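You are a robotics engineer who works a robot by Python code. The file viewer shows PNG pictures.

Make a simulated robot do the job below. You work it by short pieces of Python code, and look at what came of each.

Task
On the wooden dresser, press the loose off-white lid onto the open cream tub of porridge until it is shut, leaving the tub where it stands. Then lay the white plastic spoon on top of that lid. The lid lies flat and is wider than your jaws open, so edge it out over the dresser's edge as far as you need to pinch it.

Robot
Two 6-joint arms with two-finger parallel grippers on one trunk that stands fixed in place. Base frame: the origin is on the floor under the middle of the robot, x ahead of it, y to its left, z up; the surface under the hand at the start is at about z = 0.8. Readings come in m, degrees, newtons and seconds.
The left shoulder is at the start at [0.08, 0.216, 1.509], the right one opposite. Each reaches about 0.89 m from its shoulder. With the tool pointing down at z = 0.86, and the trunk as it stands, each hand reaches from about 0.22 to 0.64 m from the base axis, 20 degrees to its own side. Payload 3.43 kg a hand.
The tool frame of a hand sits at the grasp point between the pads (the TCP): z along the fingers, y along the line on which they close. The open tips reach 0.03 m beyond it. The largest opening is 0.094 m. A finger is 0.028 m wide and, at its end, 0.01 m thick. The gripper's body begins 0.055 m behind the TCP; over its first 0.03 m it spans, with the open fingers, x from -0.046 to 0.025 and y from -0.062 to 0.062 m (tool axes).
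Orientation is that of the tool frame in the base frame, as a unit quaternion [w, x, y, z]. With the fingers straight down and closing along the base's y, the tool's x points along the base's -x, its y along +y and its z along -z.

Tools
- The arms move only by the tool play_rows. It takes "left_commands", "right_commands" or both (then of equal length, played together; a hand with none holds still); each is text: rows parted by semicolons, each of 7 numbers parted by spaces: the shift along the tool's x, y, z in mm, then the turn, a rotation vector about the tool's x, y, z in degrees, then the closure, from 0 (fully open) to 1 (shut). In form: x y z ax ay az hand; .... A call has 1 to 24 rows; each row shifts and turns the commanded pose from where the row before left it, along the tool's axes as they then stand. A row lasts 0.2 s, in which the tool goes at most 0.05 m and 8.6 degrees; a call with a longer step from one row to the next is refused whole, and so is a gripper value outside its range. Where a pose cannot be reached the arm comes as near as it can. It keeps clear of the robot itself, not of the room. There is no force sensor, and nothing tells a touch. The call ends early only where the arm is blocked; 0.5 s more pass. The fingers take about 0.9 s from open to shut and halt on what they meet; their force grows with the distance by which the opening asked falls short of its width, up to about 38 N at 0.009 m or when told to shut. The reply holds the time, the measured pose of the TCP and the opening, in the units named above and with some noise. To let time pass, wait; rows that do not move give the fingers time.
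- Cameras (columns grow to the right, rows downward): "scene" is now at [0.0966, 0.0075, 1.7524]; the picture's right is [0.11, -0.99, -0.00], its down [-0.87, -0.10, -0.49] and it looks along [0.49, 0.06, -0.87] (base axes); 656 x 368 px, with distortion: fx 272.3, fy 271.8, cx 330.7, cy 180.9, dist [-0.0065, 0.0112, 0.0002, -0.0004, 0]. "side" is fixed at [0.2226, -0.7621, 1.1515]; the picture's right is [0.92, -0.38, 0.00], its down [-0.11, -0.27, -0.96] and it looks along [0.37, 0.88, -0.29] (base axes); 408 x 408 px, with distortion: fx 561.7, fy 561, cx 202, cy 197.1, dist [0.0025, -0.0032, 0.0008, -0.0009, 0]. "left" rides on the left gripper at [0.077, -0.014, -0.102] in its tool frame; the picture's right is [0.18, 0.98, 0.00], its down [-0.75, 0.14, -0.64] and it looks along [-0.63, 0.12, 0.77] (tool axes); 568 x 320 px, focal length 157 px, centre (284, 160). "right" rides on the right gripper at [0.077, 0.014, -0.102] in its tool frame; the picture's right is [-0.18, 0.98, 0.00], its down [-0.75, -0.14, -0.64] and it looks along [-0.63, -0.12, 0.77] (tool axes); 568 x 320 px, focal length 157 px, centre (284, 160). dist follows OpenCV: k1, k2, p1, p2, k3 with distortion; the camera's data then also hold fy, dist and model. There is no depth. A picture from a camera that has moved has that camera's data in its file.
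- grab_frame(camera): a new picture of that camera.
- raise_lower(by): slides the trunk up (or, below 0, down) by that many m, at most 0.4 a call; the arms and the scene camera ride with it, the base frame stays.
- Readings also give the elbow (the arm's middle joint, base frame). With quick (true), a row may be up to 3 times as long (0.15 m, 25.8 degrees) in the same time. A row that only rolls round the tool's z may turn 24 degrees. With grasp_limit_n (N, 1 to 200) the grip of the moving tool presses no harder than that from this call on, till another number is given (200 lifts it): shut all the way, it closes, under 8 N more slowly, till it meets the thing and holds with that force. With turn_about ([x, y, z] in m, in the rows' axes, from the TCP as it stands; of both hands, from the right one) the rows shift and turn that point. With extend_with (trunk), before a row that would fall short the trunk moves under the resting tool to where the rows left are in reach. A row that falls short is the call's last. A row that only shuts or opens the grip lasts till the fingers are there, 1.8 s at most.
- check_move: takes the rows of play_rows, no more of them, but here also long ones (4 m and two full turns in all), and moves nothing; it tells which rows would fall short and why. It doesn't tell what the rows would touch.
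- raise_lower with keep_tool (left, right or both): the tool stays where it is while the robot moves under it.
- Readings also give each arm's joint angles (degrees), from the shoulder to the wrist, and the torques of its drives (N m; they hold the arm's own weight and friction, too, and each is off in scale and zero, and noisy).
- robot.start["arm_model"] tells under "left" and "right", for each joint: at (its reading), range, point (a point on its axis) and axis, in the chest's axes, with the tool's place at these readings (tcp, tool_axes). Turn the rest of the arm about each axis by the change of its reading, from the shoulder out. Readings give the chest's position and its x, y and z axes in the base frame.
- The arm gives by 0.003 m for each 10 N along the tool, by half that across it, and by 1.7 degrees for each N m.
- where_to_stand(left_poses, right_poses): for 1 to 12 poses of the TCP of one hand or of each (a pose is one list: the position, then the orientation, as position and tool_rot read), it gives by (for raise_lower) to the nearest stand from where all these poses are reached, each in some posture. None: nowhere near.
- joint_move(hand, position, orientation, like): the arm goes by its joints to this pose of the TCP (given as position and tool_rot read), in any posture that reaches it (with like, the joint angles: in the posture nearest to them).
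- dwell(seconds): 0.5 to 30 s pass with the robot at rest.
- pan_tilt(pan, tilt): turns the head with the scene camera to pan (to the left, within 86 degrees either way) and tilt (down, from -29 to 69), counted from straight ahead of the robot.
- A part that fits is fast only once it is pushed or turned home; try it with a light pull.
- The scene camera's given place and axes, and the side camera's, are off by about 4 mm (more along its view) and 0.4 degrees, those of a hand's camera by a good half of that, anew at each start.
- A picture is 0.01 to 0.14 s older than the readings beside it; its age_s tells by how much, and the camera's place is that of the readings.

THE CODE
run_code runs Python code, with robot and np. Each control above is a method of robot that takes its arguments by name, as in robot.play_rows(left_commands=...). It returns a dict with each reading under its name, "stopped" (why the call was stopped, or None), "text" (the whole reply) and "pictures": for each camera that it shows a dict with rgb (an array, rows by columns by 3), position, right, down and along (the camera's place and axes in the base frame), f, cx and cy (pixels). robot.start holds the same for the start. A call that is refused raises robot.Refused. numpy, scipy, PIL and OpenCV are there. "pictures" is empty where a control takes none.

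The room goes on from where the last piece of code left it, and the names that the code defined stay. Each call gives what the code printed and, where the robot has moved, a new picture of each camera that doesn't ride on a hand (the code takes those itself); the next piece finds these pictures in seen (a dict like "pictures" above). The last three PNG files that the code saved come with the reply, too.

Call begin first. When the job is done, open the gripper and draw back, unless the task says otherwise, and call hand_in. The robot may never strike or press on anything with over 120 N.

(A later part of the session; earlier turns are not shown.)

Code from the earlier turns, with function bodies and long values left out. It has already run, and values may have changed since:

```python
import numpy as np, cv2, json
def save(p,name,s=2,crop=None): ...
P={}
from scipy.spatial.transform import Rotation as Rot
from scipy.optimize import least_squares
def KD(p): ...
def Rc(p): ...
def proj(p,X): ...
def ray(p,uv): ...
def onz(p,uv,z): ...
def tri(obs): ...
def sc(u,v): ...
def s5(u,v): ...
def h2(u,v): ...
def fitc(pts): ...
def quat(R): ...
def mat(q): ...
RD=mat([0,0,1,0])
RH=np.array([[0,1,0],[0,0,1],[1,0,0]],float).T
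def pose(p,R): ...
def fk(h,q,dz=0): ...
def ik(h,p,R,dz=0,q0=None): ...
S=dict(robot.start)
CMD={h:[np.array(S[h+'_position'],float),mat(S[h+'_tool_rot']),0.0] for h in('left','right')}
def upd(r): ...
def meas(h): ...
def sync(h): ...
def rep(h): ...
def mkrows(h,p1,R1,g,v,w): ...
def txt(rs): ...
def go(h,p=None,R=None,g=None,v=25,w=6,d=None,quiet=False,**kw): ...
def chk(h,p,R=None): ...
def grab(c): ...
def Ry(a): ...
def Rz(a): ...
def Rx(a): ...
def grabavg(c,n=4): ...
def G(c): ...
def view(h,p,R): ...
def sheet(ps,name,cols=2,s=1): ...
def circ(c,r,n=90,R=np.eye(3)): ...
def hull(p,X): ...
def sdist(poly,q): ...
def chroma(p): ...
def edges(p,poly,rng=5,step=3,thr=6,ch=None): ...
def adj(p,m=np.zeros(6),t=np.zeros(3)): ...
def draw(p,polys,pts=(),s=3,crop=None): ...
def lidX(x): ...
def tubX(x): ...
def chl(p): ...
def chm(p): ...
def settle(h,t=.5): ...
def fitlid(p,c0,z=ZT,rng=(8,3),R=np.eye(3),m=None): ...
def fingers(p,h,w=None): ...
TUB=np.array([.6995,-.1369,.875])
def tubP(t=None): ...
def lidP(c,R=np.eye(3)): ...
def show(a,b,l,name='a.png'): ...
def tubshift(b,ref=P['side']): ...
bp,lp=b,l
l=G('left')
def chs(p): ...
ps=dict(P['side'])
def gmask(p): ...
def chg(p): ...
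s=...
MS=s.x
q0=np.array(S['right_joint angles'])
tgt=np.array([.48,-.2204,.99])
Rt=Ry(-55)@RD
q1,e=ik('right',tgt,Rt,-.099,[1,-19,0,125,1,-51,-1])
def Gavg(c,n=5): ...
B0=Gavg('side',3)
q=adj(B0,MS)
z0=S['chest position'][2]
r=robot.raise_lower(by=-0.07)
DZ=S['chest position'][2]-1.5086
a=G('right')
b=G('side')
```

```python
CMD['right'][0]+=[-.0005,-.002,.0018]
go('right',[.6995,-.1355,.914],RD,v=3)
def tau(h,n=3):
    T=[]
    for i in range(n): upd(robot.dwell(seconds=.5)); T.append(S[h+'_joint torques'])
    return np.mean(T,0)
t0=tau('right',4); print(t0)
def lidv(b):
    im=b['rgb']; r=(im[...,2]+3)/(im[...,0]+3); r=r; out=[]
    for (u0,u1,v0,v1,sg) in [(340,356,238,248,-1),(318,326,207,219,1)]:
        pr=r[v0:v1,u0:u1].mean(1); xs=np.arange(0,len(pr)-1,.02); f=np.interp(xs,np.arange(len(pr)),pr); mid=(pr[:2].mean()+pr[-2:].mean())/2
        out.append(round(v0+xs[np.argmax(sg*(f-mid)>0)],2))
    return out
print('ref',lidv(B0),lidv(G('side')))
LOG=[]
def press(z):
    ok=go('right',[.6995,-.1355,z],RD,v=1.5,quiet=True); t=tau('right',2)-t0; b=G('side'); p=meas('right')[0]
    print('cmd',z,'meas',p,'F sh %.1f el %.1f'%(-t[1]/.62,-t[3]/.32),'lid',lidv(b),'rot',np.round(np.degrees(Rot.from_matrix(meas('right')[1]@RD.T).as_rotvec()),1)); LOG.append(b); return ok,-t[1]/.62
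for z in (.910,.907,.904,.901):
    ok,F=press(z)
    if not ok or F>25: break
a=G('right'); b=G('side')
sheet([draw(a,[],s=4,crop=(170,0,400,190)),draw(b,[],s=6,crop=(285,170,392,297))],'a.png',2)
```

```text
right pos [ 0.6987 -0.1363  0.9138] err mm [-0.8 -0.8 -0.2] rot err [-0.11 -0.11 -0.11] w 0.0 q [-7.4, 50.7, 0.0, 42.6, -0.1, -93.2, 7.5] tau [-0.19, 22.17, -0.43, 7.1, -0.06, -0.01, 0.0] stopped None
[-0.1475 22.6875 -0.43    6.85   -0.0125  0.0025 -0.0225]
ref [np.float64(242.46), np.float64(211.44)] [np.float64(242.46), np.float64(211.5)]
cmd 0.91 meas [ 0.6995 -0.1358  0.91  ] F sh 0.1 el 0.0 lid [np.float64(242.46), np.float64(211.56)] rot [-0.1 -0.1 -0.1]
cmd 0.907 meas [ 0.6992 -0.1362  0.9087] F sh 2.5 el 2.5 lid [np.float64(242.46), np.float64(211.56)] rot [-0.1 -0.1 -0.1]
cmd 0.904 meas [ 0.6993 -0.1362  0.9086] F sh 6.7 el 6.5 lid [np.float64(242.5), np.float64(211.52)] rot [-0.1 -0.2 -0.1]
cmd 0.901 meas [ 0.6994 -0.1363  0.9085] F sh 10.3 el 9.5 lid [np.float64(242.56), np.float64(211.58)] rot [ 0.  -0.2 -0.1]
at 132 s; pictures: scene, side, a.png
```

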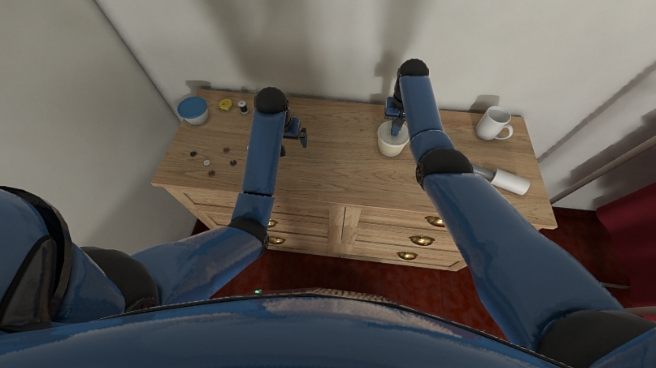

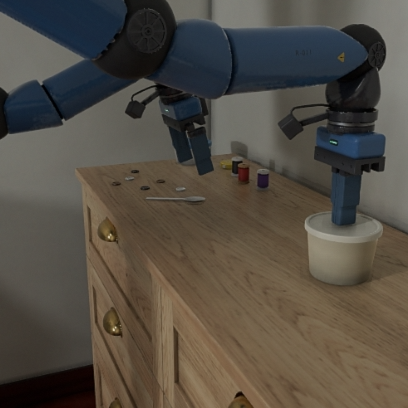

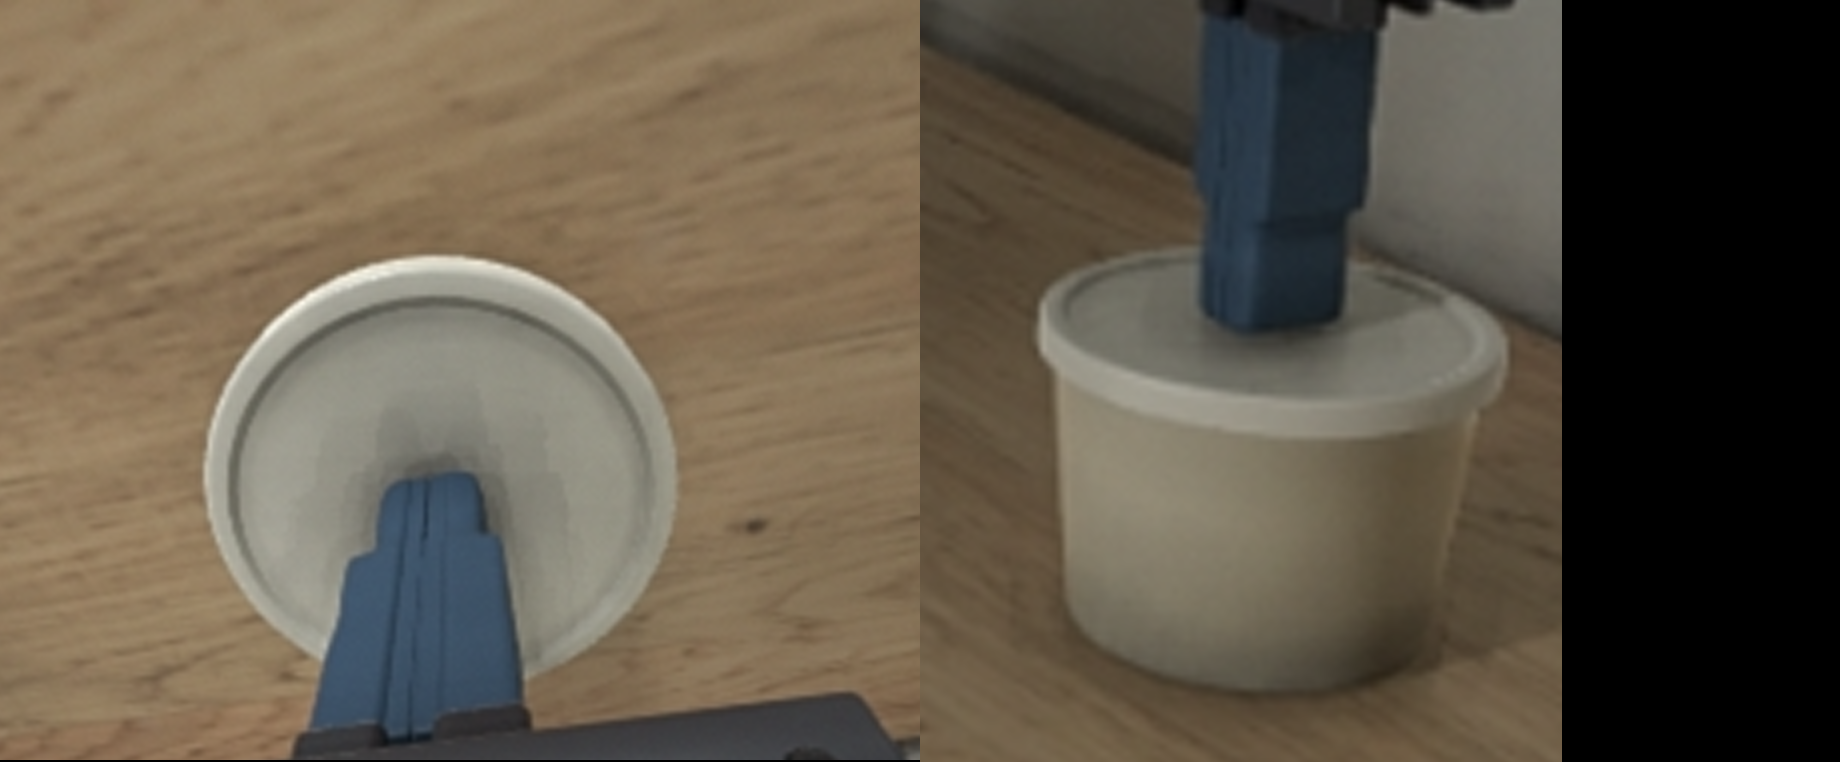

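```python
for z in (.898,.895,.892,.889):
    ok,F=press(z)
    if not ok or F>30: break
print(S['chest position'])
a=G('right'); b=G('side')
sheet([draw(a,[],s=4,crop=(170,0,400,190)),draw(b,[],s=6,crop=(285,170,392,297))],'a.png',2)
```

```text
cmd 0.898 meas [ 0.6993 -0.1364  0.9085] F sh 14.9 el 13.3 lid [np.float64(242.5), np.float64(211.52)] rot [ 0.  -0.3 -0.1]
cmd 0.895 meas [ 0.6994 -0.1363  0.9084] F sh 19.0 el 16.7 lid [np.float64(242.56), np.float64(211.56)] rot [ 0.  -0.3 -0.1]
cmd 0.892 meas [ 0.6994 -0.1362  0.9084] F sh 23.6 el 21.7 lid [np.float64(242.5), np.float64(211.6)] rot [ 0.  -0.3 -0.1]
cmd 0.889 meas [ 0.6995 -0.1362  0.9083] F sh 27.7 el 25.4 lid [np.float64(242.48), np.float64(211.56)] rot [-0.1 -0.3 -0.1]
[-0.0047, 0.0001, 1.338]
at 138 s; pictures: scene, side, a.png
```

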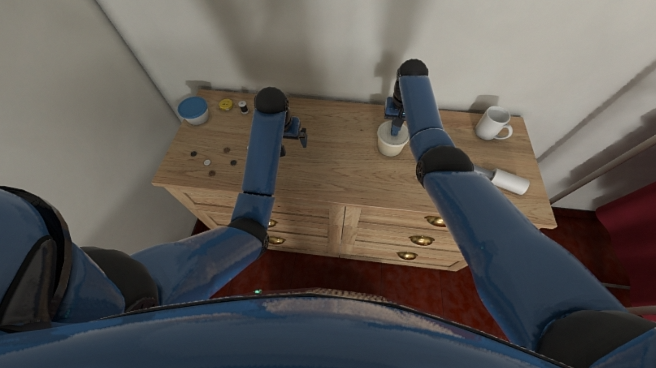

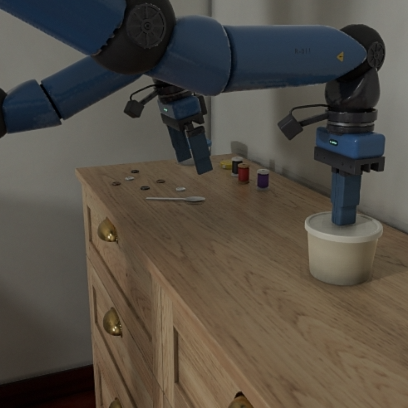

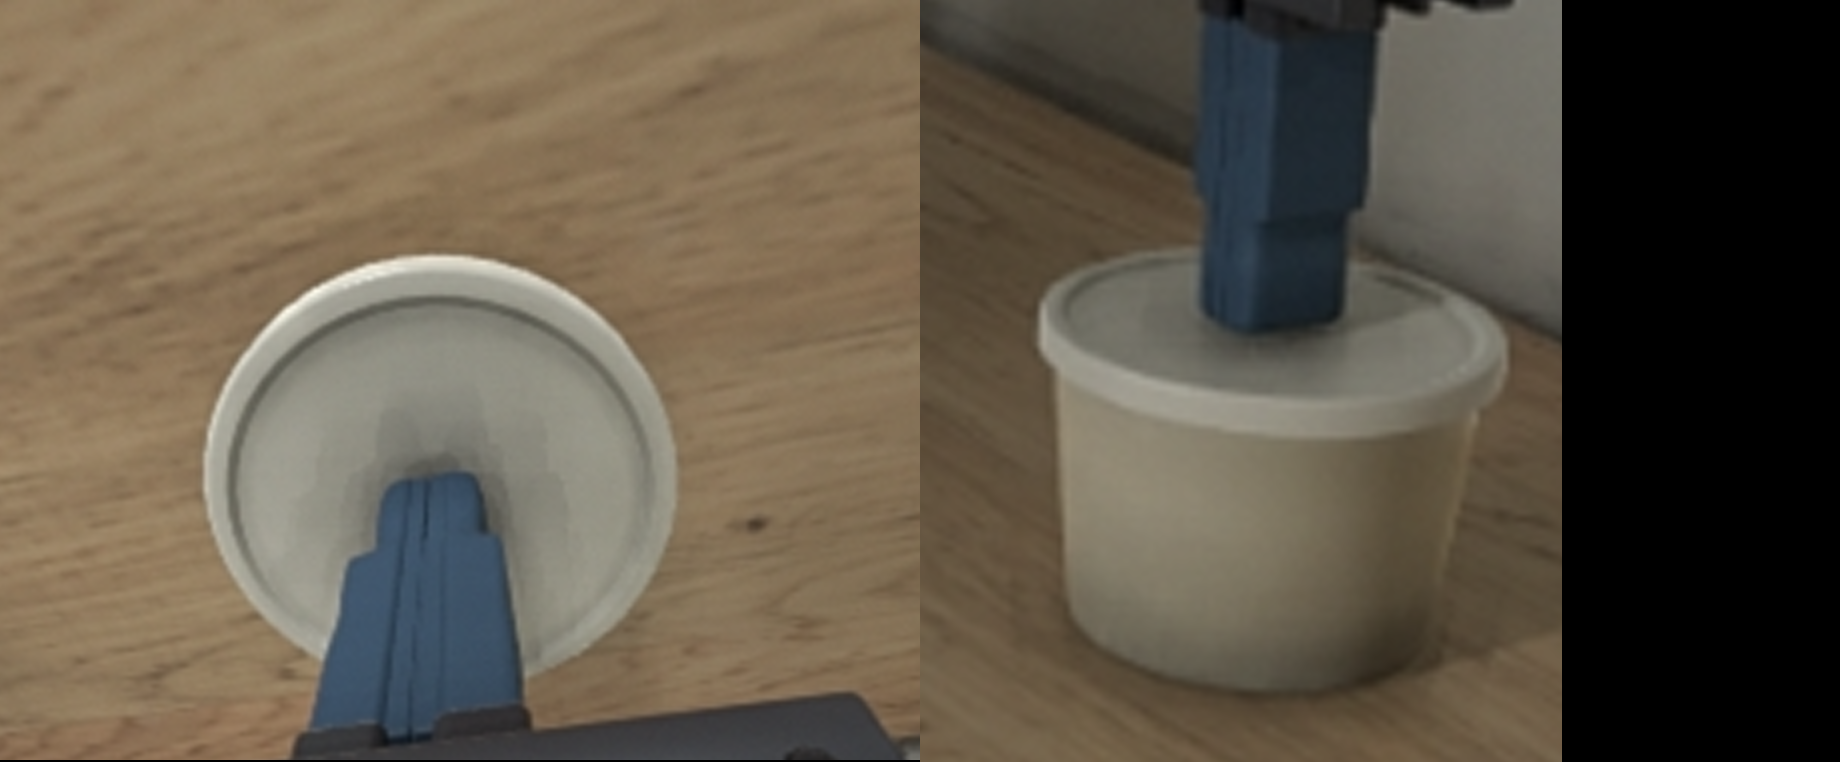

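```python
def lidu(b):
    im=b['rgb']; r=(im[...,2]+3)/(im[...,0]+3); out=[]
    for (u0,u1,v0,v1,sg) in [(299,309,223,227,1),(378,388,231,235,-1)]:
        pr=im[v0:v1,u0:u1,2].mean(0); xs=np.arange(0,len(pr)-1,.02); f=np.interp(xs,np.arange(len(pr)),pr); mid=(pr[:2].mean()+pr[-2:].mean())/2
        out.append(float(round(u0+xs[np.argmax(sg*(f-mid)>0)],2)))
    return out
print('ref',lidu(B0))
for b in LOG: print(lidu(b))
go('right',[.6995,-.1355,.912],RD,v=3)
go('right',[.6995,-.1355,.94],RD,v=8)
B1=Gavg('side',3); print(lidu(B1),lidv(B1))
d=np.clip(128+4*(B1['rgb']-B0['rgb']),0,255)
sheet([draw(B0,[],[],6,(285,185,392,297)),draw(B1,[],[],6,(285,185,392,297)),draw({'rgb':d},[],[],6,(285,185,392,297))],'b.png',3)
```

```text
ref [303.68, 381.84]
[303.68, 381.84]
[303.7, 381.82]
[303.76, 382.04]
[304.04, 382.06]
[303.98, 382.06]
[304.04, 382.0]
[304.08, 382.2]
[304.16, 382.26]
right pos [ 0.6991 -0.1361  0.9128] err mm [-0.4 -0.6  0.8] rot err [0. 0. 0.] w 0.0 q [-7.3, 51.3, 0.0, 41.4, -0.1, -92.6, 7.5] tau [-0.07, 22.78, -0.46, 6.81, -0.01, -0.03, -0.04] stopped None
right pos [ 0.7005 -0.1353  0.9406] err mm [1.  0.2 0.6] rot err [0. 0. 0.] w 0.0 q [-7.3, 51.1, 0.0, 46.7, -0.1, -97.8, 7.4] tau [0.04, 22.71, -0.5, 6.52, -0.03, 0.04, -0.01] stopped None
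[304.02, 382.14] [np.float64(242.4), np.float64(211.42)]
at 143 s; pictures: scene, side, b.png
```

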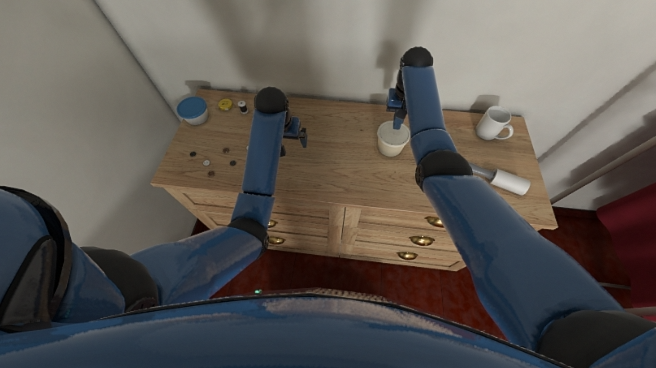

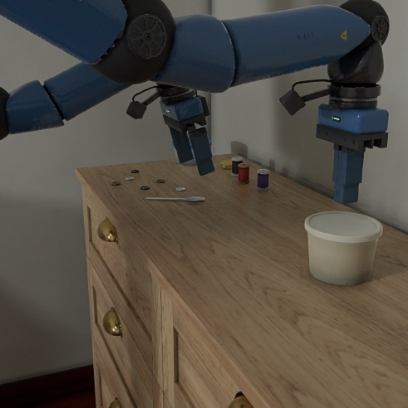

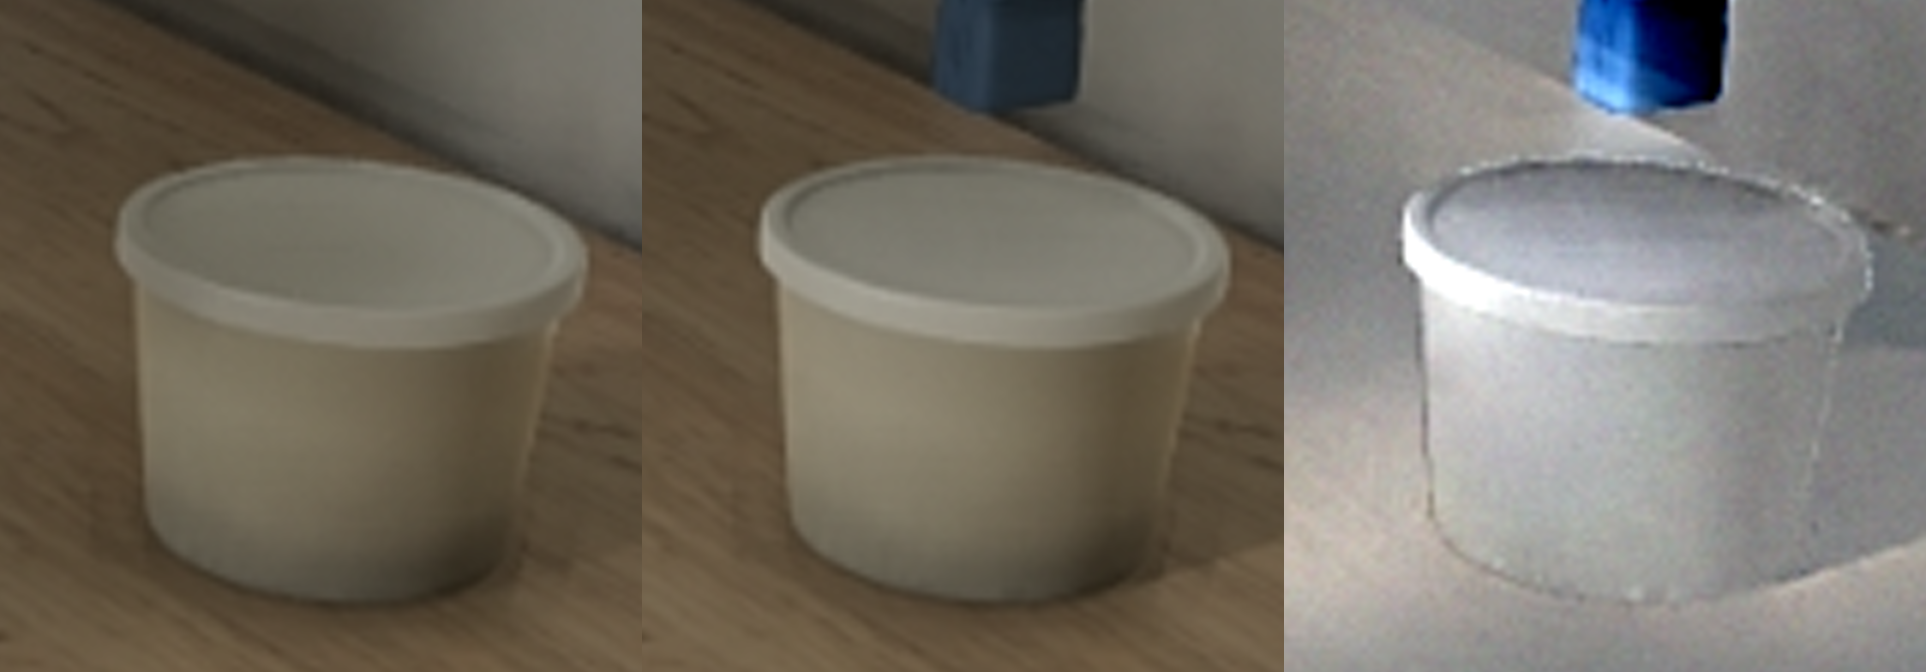

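```python
go('right',[.62,-.18,.96],Ry(-25)@RD,v=15,quiet=True)
z0=S['chest position'][2]
r=robot.raise_lower(by=0.07); upd(r); DZ=S['chest position'][2]-1.5086; print(DZ)
for h in CMD: CMD[h][0][2]+=S['chest position'][2]-z0
go('right',[.48,-.2204,.99],Ry(-55)@RD,v=20,w=6)
def tohoriz():
    tgt=np.array([.45,-.2204,.94]); q1,e=ik('right',tgt,RH,DZ,[0,-20,0,80,0,30,90])
    r=robot.joint_move(hand='right',position=tgt.tolist(),orientation=quat(RH),like=q1.tolist()); upd(r); CMD['right'][0]=tgt;CMD['right'][1]=RH; rep('right')
tohoriz()
go('right',[.57,-.137,.90],RH,v=15,g=.5,quiet=True)
go('right',[.606,-.137,.888],RH,v=8); settle('right')
a=G('right'); b=G('side')
sheet([draw(a,[],s=5,crop=(160,20,340,190)),draw(b,[],s=7,crop=(270,185,400,297))],'a.png',2)
```

```text
-0.10019999999999984
right pos [ 0.481  -0.2214  0.9913] err mm [ 1.  -1.   1.3] rot err [0.1  0.23 0.31] w 0.0 q [1.8, -18.9, 0.0, 125.6, 2.0, -52.1, -2.3] tau [0.23, 3.73, -0.45, 8.12, 0.05, 0.88, -0.05] stopped None
right pos [ 0.4496 -0.2202  0.9394] err mm [-0.4  0.2 -0.6] rot err [-0.   -0.11 -0.11] w 0.0 q [1.4, -26.4, 0.0, 99.4, -4.3, 17.1, 94.1] tau [-0.24, 0.5, -0.32, 7.65, 0.05, 1.08, -0.04] stopped None
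right pos [ 0.6061 -0.1366  0.8891] err mm [0.1 0.4 1.1] rot err [-0.17 -0.17 -0.17] w 0.0469 q [-14.1, 2.6, 0.0, 64.1, 32.5, 27.3, 60.4] tau [0.17, 9.83, -0.45, 6.73, -0.26, 0.98, 0.02] stopped None
right pos [ 0.6061 -0.1365  0.8891] err mm [0.1 0.5 1.1] rot err [ 0.06 -0.06 -0.17] w 0.0469 q [-14.1, 2.6, 0.0, 64.1, 32.5, 27.2, 60.4] tau [-0.14, 9.32, -0.4, 7.19, -0.25, 1.0, -0.02] stopped None
at 155 s; pictures: scene, side, a.png
```

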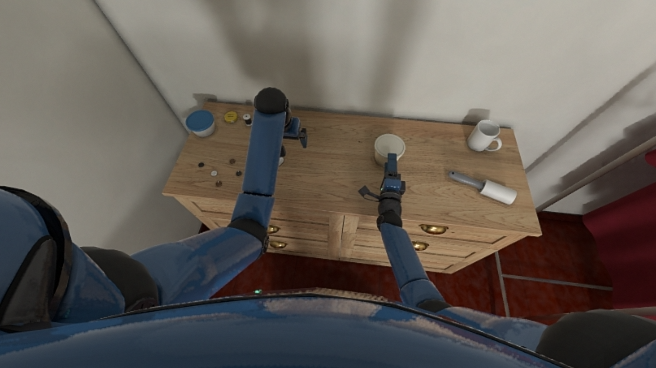

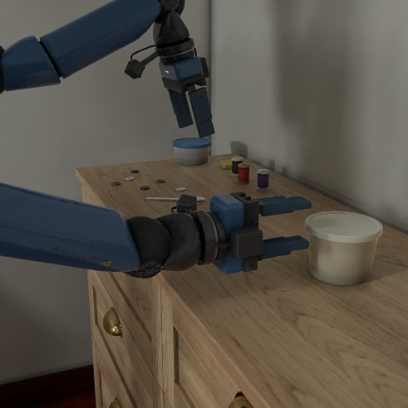

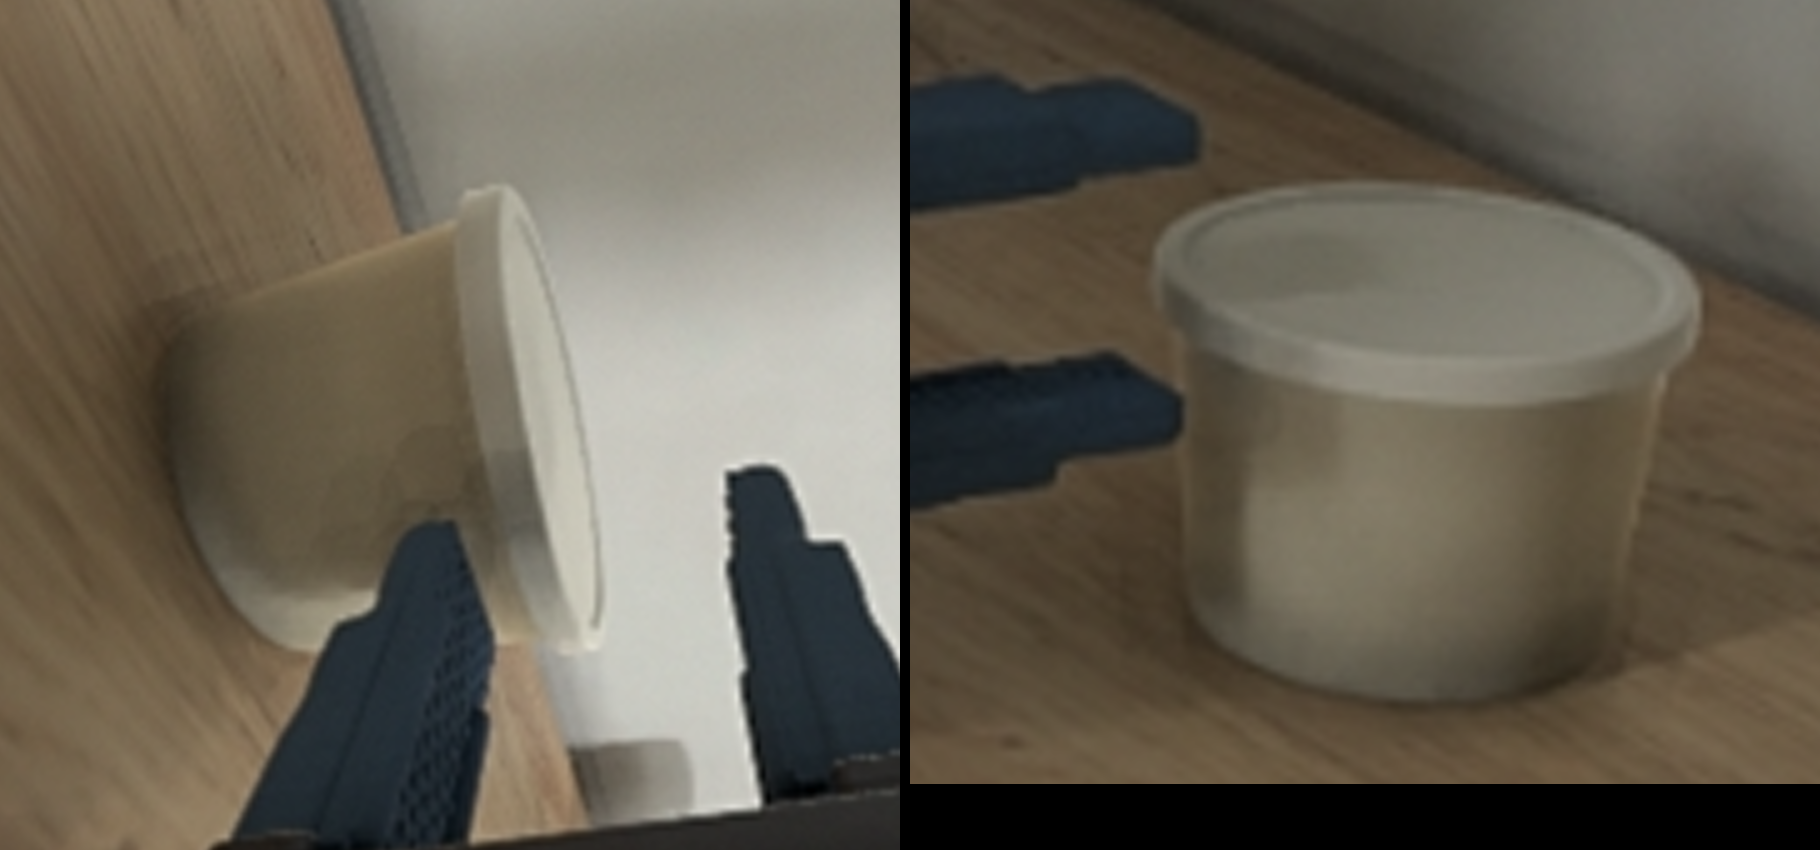

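```python
def edge1(b,box,axis,sg,ch=2):
    u0,u1,v0,v1=box; im=b['rgb']; c=im[...,ch] if ch<3 else (im[...,2]+3)/(im[...,0]+3)
    pr=c[v0:v1,u0:u1].mean(1 if axis=='v' else 0); xs=np.arange(0,len(pr)-1,.02); f=np.interp(xs,np.arange(len(pr)),pr); mid=(pr[:2].mean()+pr[-2:].mean())/2
    return float(round((v0 if axis=='v' else u0)+xs[np.argmax(sg*(f-mid)>0)],2))
def st(b): return dict(lidtopL=edge1(b,(312,318,208,220),'v',1,3),lidbot=edge1(b,(340,356,238,248),'v',-1,3),lidR=edge1(b,(378,388,231,235),'u',-1),tubbotL=edge1(b,(318,326,276,286),'v',-1),tubbot=edge1(b,(338,346,280,289),'v',-1))
print(st(b)); 
go('right',[.6178,-.137,.888],RH,v=1.5); upd(robot.dwell(seconds=.5)); C0=G('side'); A0=G('right'); print(st(C0))
for z in (.891,.8935,.895):
    go('right',[.618,-.137,z],RH,v=1); upd(robot.dwell(seconds=.5)); b=G('side'); print(z,st(b))
    if st(C0)['lidtopL']-st(b)['lidtopL']>.7: break
a=G('right')
def dif(b,c): return {'rgb':np.clip(128+4*(b['rgb']-c['rgb']),0,255)}
sheet([draw(C0,[],[],6,(285,185,392,297)),draw(b,[],[],6,(285,185,392,297)),draw(dif(b,C0),[],[],6,(285,185,392,297))],'b.png',3)
sheet([draw(A0,[],s=5,crop=(160,20,340,190)),draw(a,[],s=5,crop=(160,20,340,190))],'a.png',2)
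```

```text
{'lidtopL': 213.06, 'lidbot': 242.38, 'lidR': 382.08, 'tubbotL': 279.58, 'tubbot': 284.18}
right pos [ 0.6165 -0.1378  0.8888] err mm [-1.3 -0.8  0.8] rot err [-0.06 -0.06 -0.17] w 0.0469 q [-13.4, 4.6, 0.0, 61.5, 30.8, 27.4, 62.0] tau [-0.23, 10.5, -0.46, 6.78, -0.23, 1.05, -0.03] stopped None
{'lidtopL': 208.0, 'lidbot': 242.32, 'lidR': 382.08, 'tubbotL': 279.68, 'tubbot': 284.18}
right pos [ 0.6191 -0.1371  0.8917] err mm [ 1.1 -0.1  0.7] rot err [ 0.06 -0.06 -0.17] w 0.0469 q [-13.4, 4.6, 0.0, 62.2, 31.4, 26.8, 61.3] tau [-0.31, 10.0, -0.31, 7.24, -0.16, 0.93, -0.05] stopped None
0.891 {'lidtopL': 213.04, 'lidbot': 242.34, 'lidR': 382.04, 'tubbotL': 279.6, 'tubbot': 284.18}
right pos [ 0.6194 -0.1358  0.8945] err mm [1.4 1.2 1. ] rot err [ 0.06 -0.06 -0.17] w 0.047 q [-13.4, 4.2, 0.0, 63.5, 32.4, 26.1, 60.3] tau [-0.01, 10.46, -0.45, 7.86, -0.26, 1.24, -0.06] stopped None
0.8935 {'lidtopL': 212.64, 'lidbot': 241.44, 'lidR': 382.56, 'tubbotL': 279.04, 'tubbot': 283.46}
right pos [ 0.6178 -0.1365  0.8959] err mm [-0.2  0.5  0.9] rot err [ 0.06  0.06 -0.17] w 0.047 q [-13.4, 3.9, 0.0, 64.0, 32.7, 25.8, 60.0] tau [-0.11, 10.76, -0.42, 7.8, -0.38, 1.32, 0.0] stopped None
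0.895 {'lidtopL': 212.24, 'lidbot': 240.76, 'lidR': 382.92, 'tubbotL': 278.56, 'tubbot': 283.22}
at 162 s; pictures: scene, side, b.png, a.png
```

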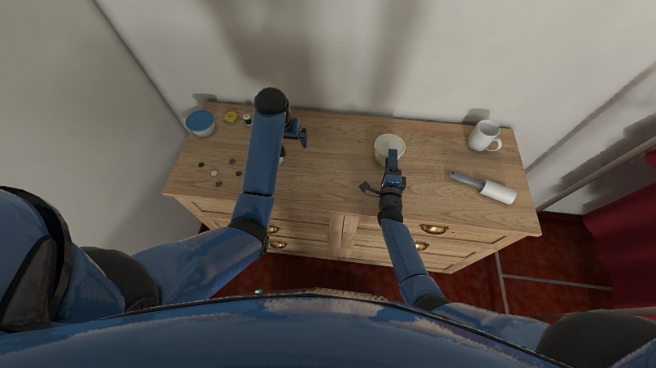

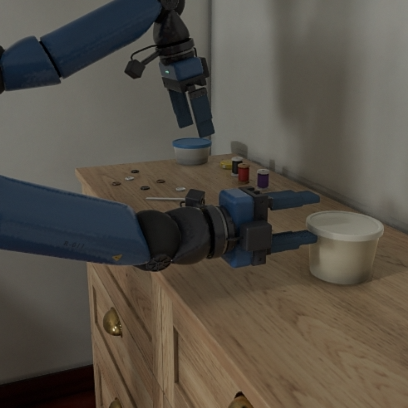

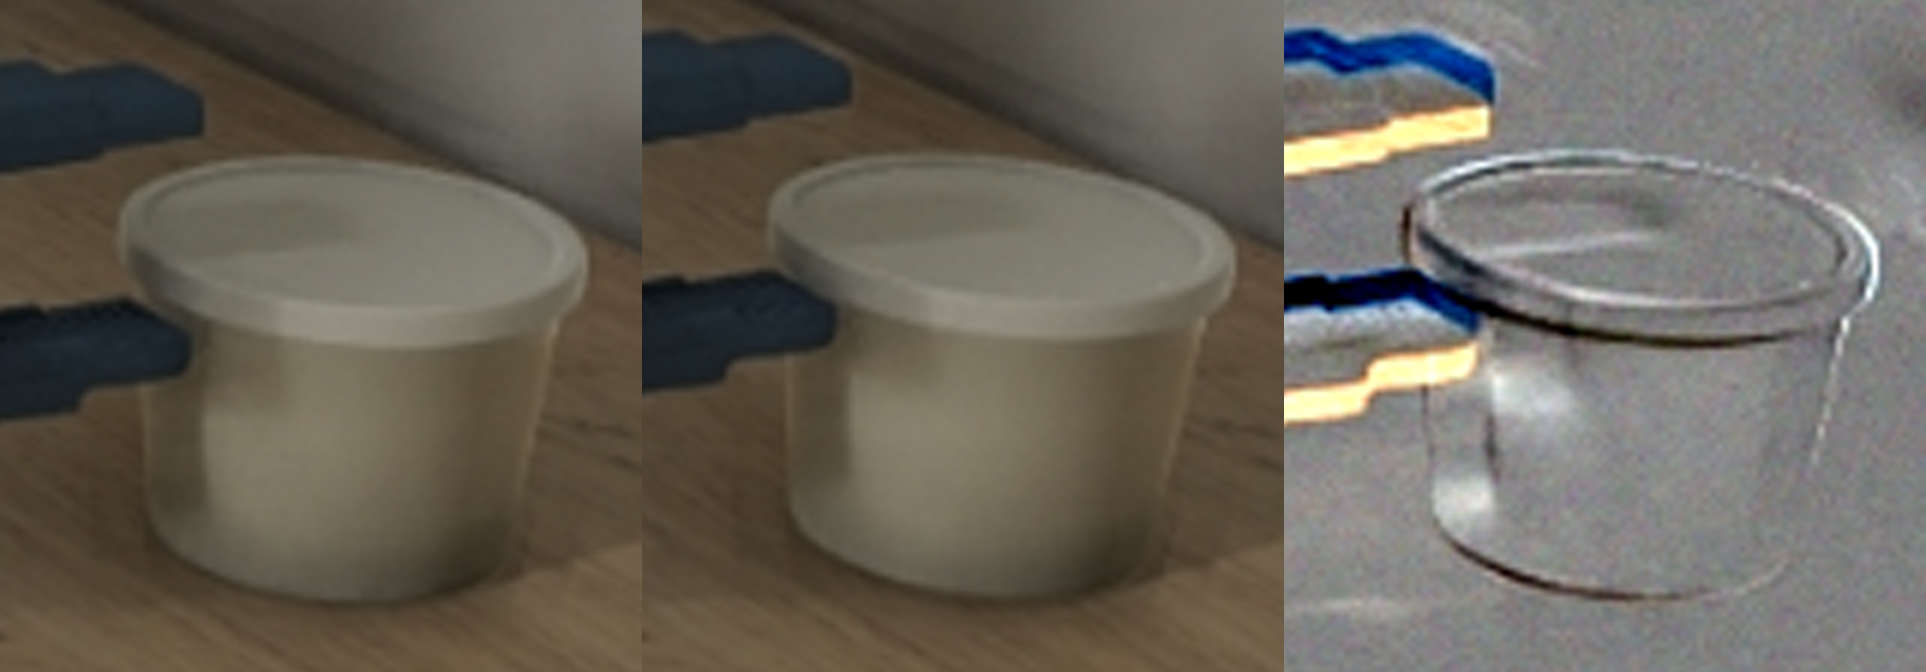

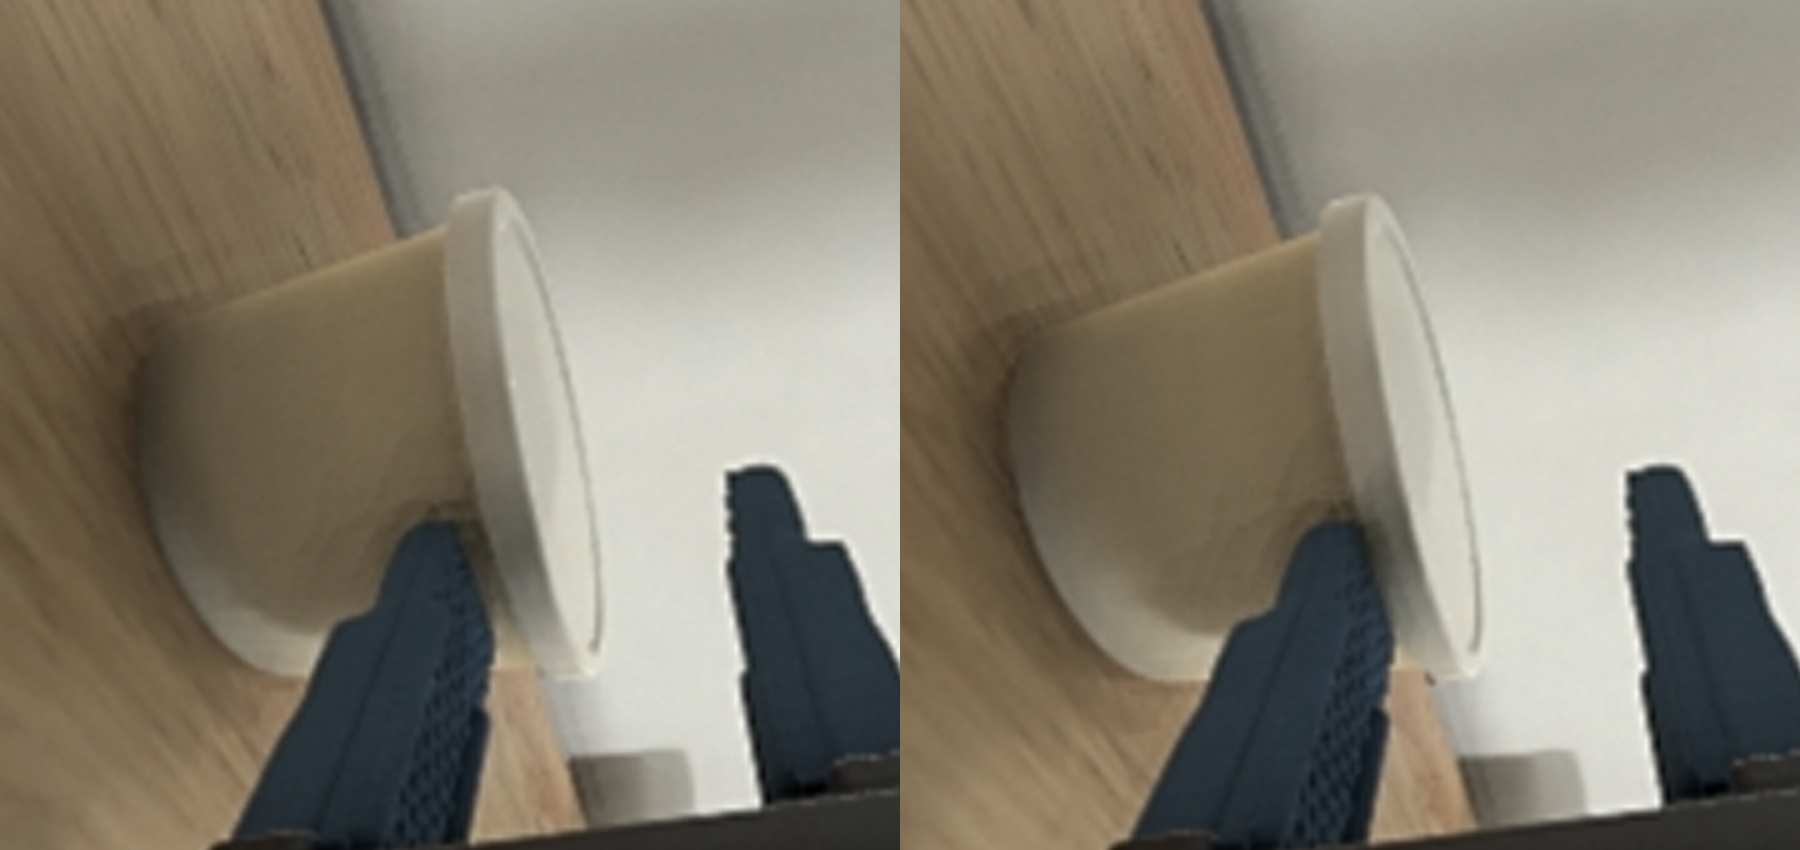

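```python
go('right',[.618,-.137,.887],RH,v=1); upd(robot.dwell(seconds=.5)); b=G('side'); print(st(b))
go('right',[.595,-.137,.887],RH,v=3,quiet=True)
go('right',[.55,-.16,.90],RH,v=12,quiet=True)
b=Gavg('side',2); print(st(b),lidu(b),lidv(b))
sheet([draw(B1,[],[],6,(285,185,392,297)),draw(b,[],[],6,(285,185,392,297)),draw(dif(b,B1),[],[],6,(285,185,392,297))],'b.png',3)
go('right',[.45,-.2204,.94],RH,v=15,quiet=True)
def topitch():
    tgt=np.array([.48,-.2204,.99]); Rt=Ry(-55)@RD
    q1,e=ik('right',tgt,Rt,DZ,[1,-19,0,125,1,-51,-1])
    r=robot.joint_move(hand='right',position=tgt.tolist(),orientation=quat(Rt),like=q1.tolist()); upd(r); CMD['right'][0]=tgt;CMD['right'][1]=Rt; rep('right')
topitch()
```

```text
right pos [ 0.6192 -0.136   0.8873] err mm [1.2 1.  0.3] rot err [ 0.06 -0.17 -0.17] w 0.0469 q [-13.4, 5.0, 0.0, 60.9, 30.4, 27.7, 62.4] tau [-0.14, 10.64, -0.41, 6.78, -0.3, 1.05, 0.01] stopped None
{'lidtopL': 208.0, 'lidbot': 242.42, 'lidR': 381.82, 'tubbotL': 279.66, 'tubbot': 284.12}
{'lidtopL': 213.02, 'lidbot': 242.42, 'lidR': 381.82, 'tubbotL': 279.58, 'tubbot': 284.14} [303.84, 381.82] [np.float64(242.42), np.float64(211.3)]
right pos [ 0.4796 -0.2207  0.9913] err mm [-0.4 -0.3  1.3] rot err [-0.05 -0.18 -0.15] w 0.0469 q [1.0, -19.2, 0.0, 125.5, 0.8, -51.2, -1.0] tau [-0.38, 2.97, -0.42, 7.68, 0.08, 0.89, -0.02] stopped None
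at 175 s; pictures: scene, side, b.png
```

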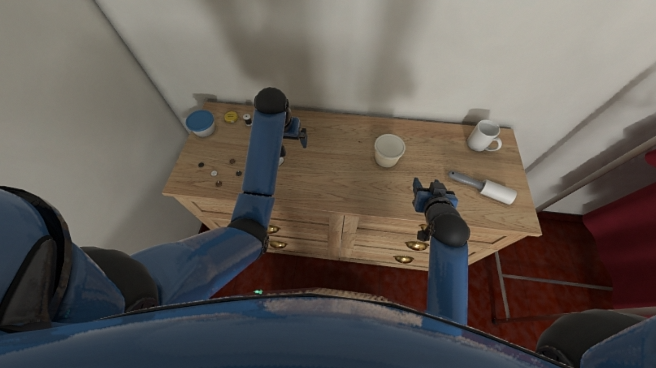

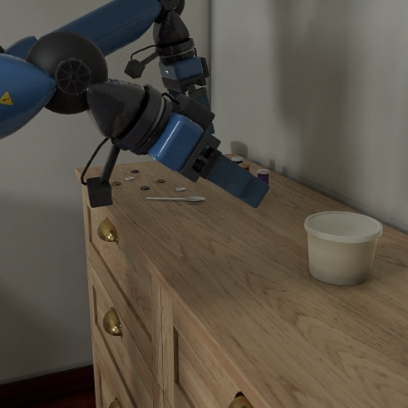

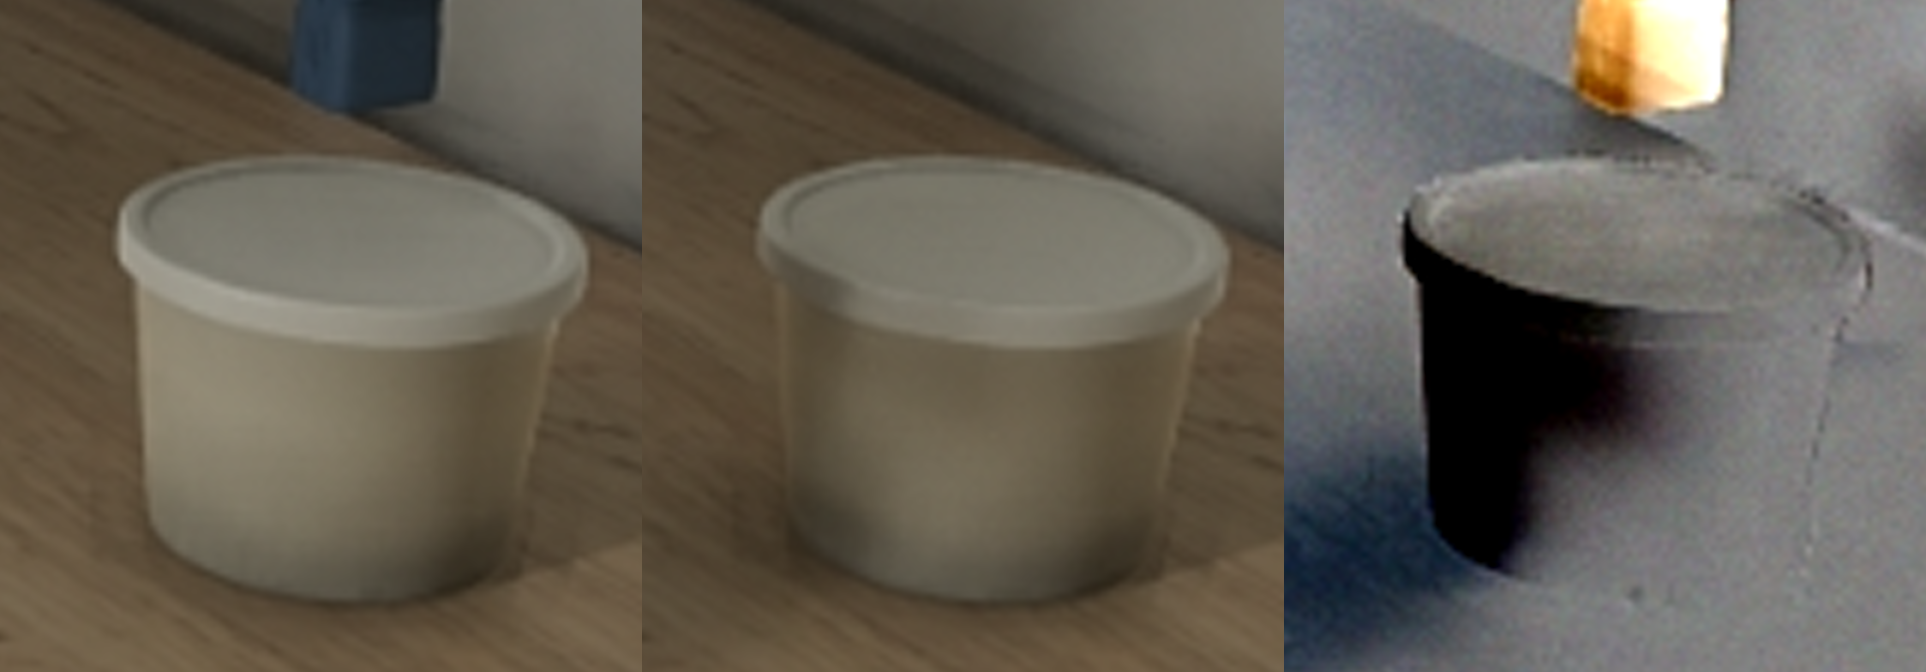

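```python
go('right',[.60,-.18,1.02],Ry(-25)@RD,v=20,g=1.0,quiet=True)
z0=S['chest position'][2]
r=robot.raise_lower(by=-0.07); upd(r); DZ=S['chest position'][2]-1.5086; print(DZ)
for h in CMD: CMD[h][0][2]+=S['chest position'][2]-z0
go('right',[.68,-.145,.945],RD,v=15,w=4,quiet=True)
go('right',[.6995,-.1355,.918],RD,v=6); 
CMD['right'][0]+=(meas('right')[0]-CMD['right'][0])*.7
go('right',[.6995,-.1355,.914],RD,v=3); t0=tau('right',3)
for z in (.904,.895,.889):
    ok,F=press(z)
    if not ok or F>25: break
go('right',[.6995,-.1355,.912],RD,v=3,quiet=True)
go('right',[.6995,-.1355,.945],RD,v=8,quiet=True)
go('right',[.62,-.25,.96],Ry(-20)@RD,v=15,quiet=True)
b=G('side'); print(st(b),lidu(b),lidv(b))
l=G('left'); save(l,'a.png',2); rep('left')
```

```text
-0.16989999999999994
right pos [ 0.7003 -0.135   0.915 ] err mm [ 0.8  0.5 -3. ] rot err [ 0.11 -0.11 -0.11] w 0.0 q [-7.4, 51.0, 0.0, 42.4, 0.1, -93.4, 7.6] tau [-0.15, 22.35, -0.39, 7.16, 0.0, -0.02, -0.02] stopped None
right pos [ 0.6977 -0.1337  0.9146] err mm [-1.8  1.8  0.6] rot err [ 0.11 -0.11 -0.11] w 0.0 q [-7.4, 50.8, 0.0, 42.5, 0.1, -93.3, 7.6] tau [-0.15, 22.96, -0.39, 6.69, -0.01, 0.03, -0.03] stopped None
cmd 0.904 meas [ 0.6966 -0.1361  0.9089] F sh 4.3 el 4.4 lid [np.float64(242.34), np.float64(211.36)] rot [ 0.1 -0.1 -0.2]
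cmd 0.895 meas [ 0.6993 -0.134   0.9081] F sh 17.9 el 16.4 lid [np.float64(242.34), np.float64(211.48)] rot [ 0.1 -0.1 -0.1]
cmd 0.889 meas [ 0.6994 -0.1339  0.9081] F sh 28.3 el 24.5 lid [np.float64(242.34), np.float64(211.48)] rot [ 0.1 -0.5 -0.2]
{'lidtopL': 213.1, 'lidbot': 242.1, 'lidR': 382.52, 'tubbotL': 279.54, 'tubbot': 284.14} [304.34, 382.52] [np.float64(242.1), np.float64(211.44)]
left pos [0.6022 0.2006 0.9217] err mm [2.2 0.6 2.1] rot err [ 0.14  0.07 -0.21] w 0.0938 q [-1.9, 21.4, 0.0, 94.3, -0.5, -100.9, 1.5] tau [0.62, 16.19, -0.61, 7.39, -0.17, 0.07, 0.13] stopped None
at 196 s; pictures: scene, side, a.png
```

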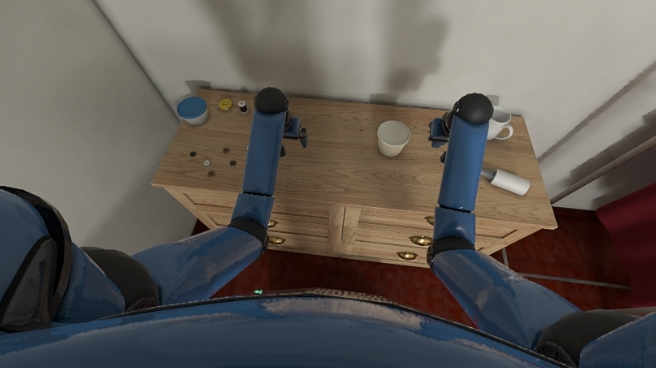

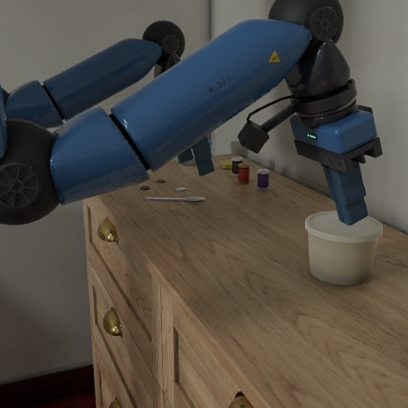

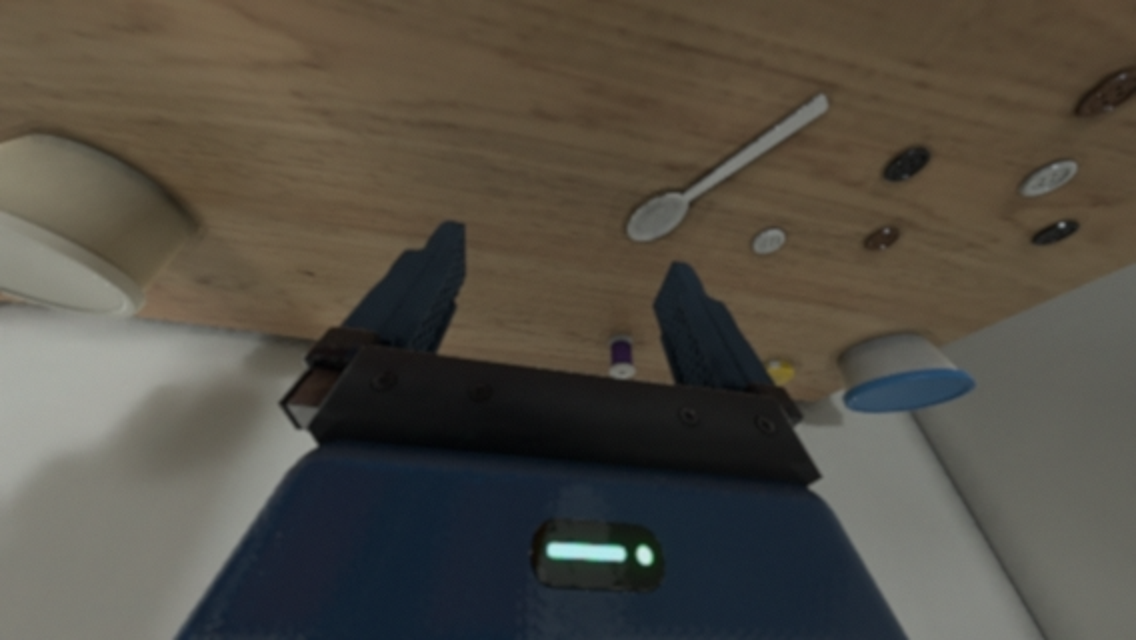

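```python
go('right',[.60,-.42,1.02],Ry(-30)@RD,v=20,quiet=True)
for dz in (-.17,-.21,-.25,-.3):
    for tl in (12,16,20,25):
        R=Rz(-32)@Ry(-tl)@RD
        print(dz,tl,ik('left',np.array([.69,-.131,.91]),R,dz),ik('left',np.array([.69,-.131,.94]),R,dz)[1],ik('left',np.array([.60,.29,.832]),R,dz))
VL=[l]
def viewL(p,R):
    go('left',p,R,v=15,w=5,quiet=True); upd(robot.dwell(seconds=.5)); VL.append(G('left')); return VL[-1]
viewL([.62,.275,.875],Rz(-35)@Ry(-15)@RD)
viewL([.63,.30,.865],Rz(25)@Ry(-30)@RD)
viewL([.605,.285,.86],Rz(-35)@Ry(-20)@RD)
sheet([draw(p,[],s=4,crop=(170,0,400,170)) for p in VL[1:]]+[draw(G('side'),[],s=8,crop=(120,150,235,235))],'a.png',2)
```

```text
-0.17 12 (array([-29.4,  64.8,   0. ,  12.5,   0.6, -63.5,  -2.7]), 9.7) 2.7 (array([ 11.4,  22.6,   0. ,  76.5,   8.2, -90.4, -42.7]), 0.0)
-0.17 16 (array([-29.4,  64.4,   0. ,  12.5,   0.8, -60.7,  -2.9]), 0.7) 0.0 (array([ 12.5,  20.9,   0. ,  78.6,  11.1, -88. , -43.8]), 0.0)
-0.17 20 (array([-29.3,  54.3,   0. ,  32.5,   1. , -66.8,  -2.9]), 0.0) 0.0 (array([ 13.7,  19.2,   0. ,  80.3,  14.2, -85.4, -45.1]), 0.0)
-0.17 25 (array([-29.3,  48.6,   0. ,  42.5,   1.3, -66.1,  -3. ]), 0.0) 0.0 (array([ 15.2,  17.2,   0. ,  82. ,  18.2, -82. , -47. ]), 0.0)
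-0.21 12 (array([-29.4,  68.2,   0. ,  12.5,   0.6, -68.6,  -2.7]), 0.6) 0.0 (array([ 11.4,  23.3,   0. ,  82.6,   8.3, -97.1, -41.7]), 0.0)
-0.21 16 (array([-29.4,  57.7,   0. ,  33.6,   0.8, -75.4,  -2.7]), 0.0) 0.0 (array([ 12.5,  21.6,   0. ,  84.7,  11.2, -94.7, -42.5]), 0.0)
-0.21 20 (array([-29.3,  52.9,   0. ,  42.5,   1. , -75.4,  -2.7]), 0.0) 0.0 (array([ 13.7,  19.9,   0. ,  86.4,  14.2, -92. , -43.4]), 0.0)
-0.21 25 (array([-29.3,  48.2,   0. ,  50.4,   1.2, -73.6,  -2.8]), 0.0) 0.0 (array([ 15.2,  17.9,   0. ,  88.2,  18.1, -88.6, -44.8]), 0.0)
-0.25 12 (array([-29.4,  62.7,   0. ,  31.3,   0.5, -82. ,  -2.6]), 0.0) 0.0 (array([  11.4,   24.8,    0. ,   87.7,    8.4, -103.6,  -40.8]), 0.0)
-0.25 16 (array([-29.4,  57.3,   0. ,  41.6,   0.7, -83. ,  -2.6]), 0.0) 0.0 (array([  12.5,   23.1,    0. ,   89.8,   11.4, -101.1,  -41.2]), 0.0)
-0.25 20 (array([-29.3,  53.3,   0. ,  48.9,   0.9, -82.2,  -2.6]), 0.0) 0.0 (array([ 13.7,  21.4,   0. ,  91.6,  14.3, -98.4, -41.8]), 0.0)
-0.25 25 (array([-29.3,  49.1,   0. ,  55.9,   1.2, -80. ,  -2.7]), 0.0) 0.0 (array([ 15.2,  19.3,   0. ,  93.4,  18.1, -94.9, -42.7]), 0.0)
-0.3 12 (array([-29.4,  63.2,   0. ,  39.1,   0.5, -90.4,  -2.5]), 0.0) 0.0 (array([  11.4,   27.5,    0. ,   92.8,    8.8, -111.3,  -39.5]), 0.0)
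-0.3 16 (array([-29.4,  58.9,   0. ,  47.5,   0.7, -90.4,  -2.5]), 0.0) 0.0 (array([  12.5,   25.8,    0. ,   94.9,   11.8, -108.8,  -39.6]), 0.0)
-0.3 20 (array([-29.3,  55.3,   0. ,  54. ,   0.9, -89.3,  -2.5]), 0.0) 0.0 (array([  13.7,   24.1,    0. ,   96.8,   14.8, -106.1,  -39.7]), 0.0)
-0.3 25 (array([-29.3,  51.3,   0. ,  60.7,   1.2, -87. ,  -2.5]), 0.0) 0.0 (array([  15.2,   22. ,    0. ,   98.8,   18.5, -102.6,  -40.2]), 0.0)
at 208 s; pictures: scene, side, a.png
```

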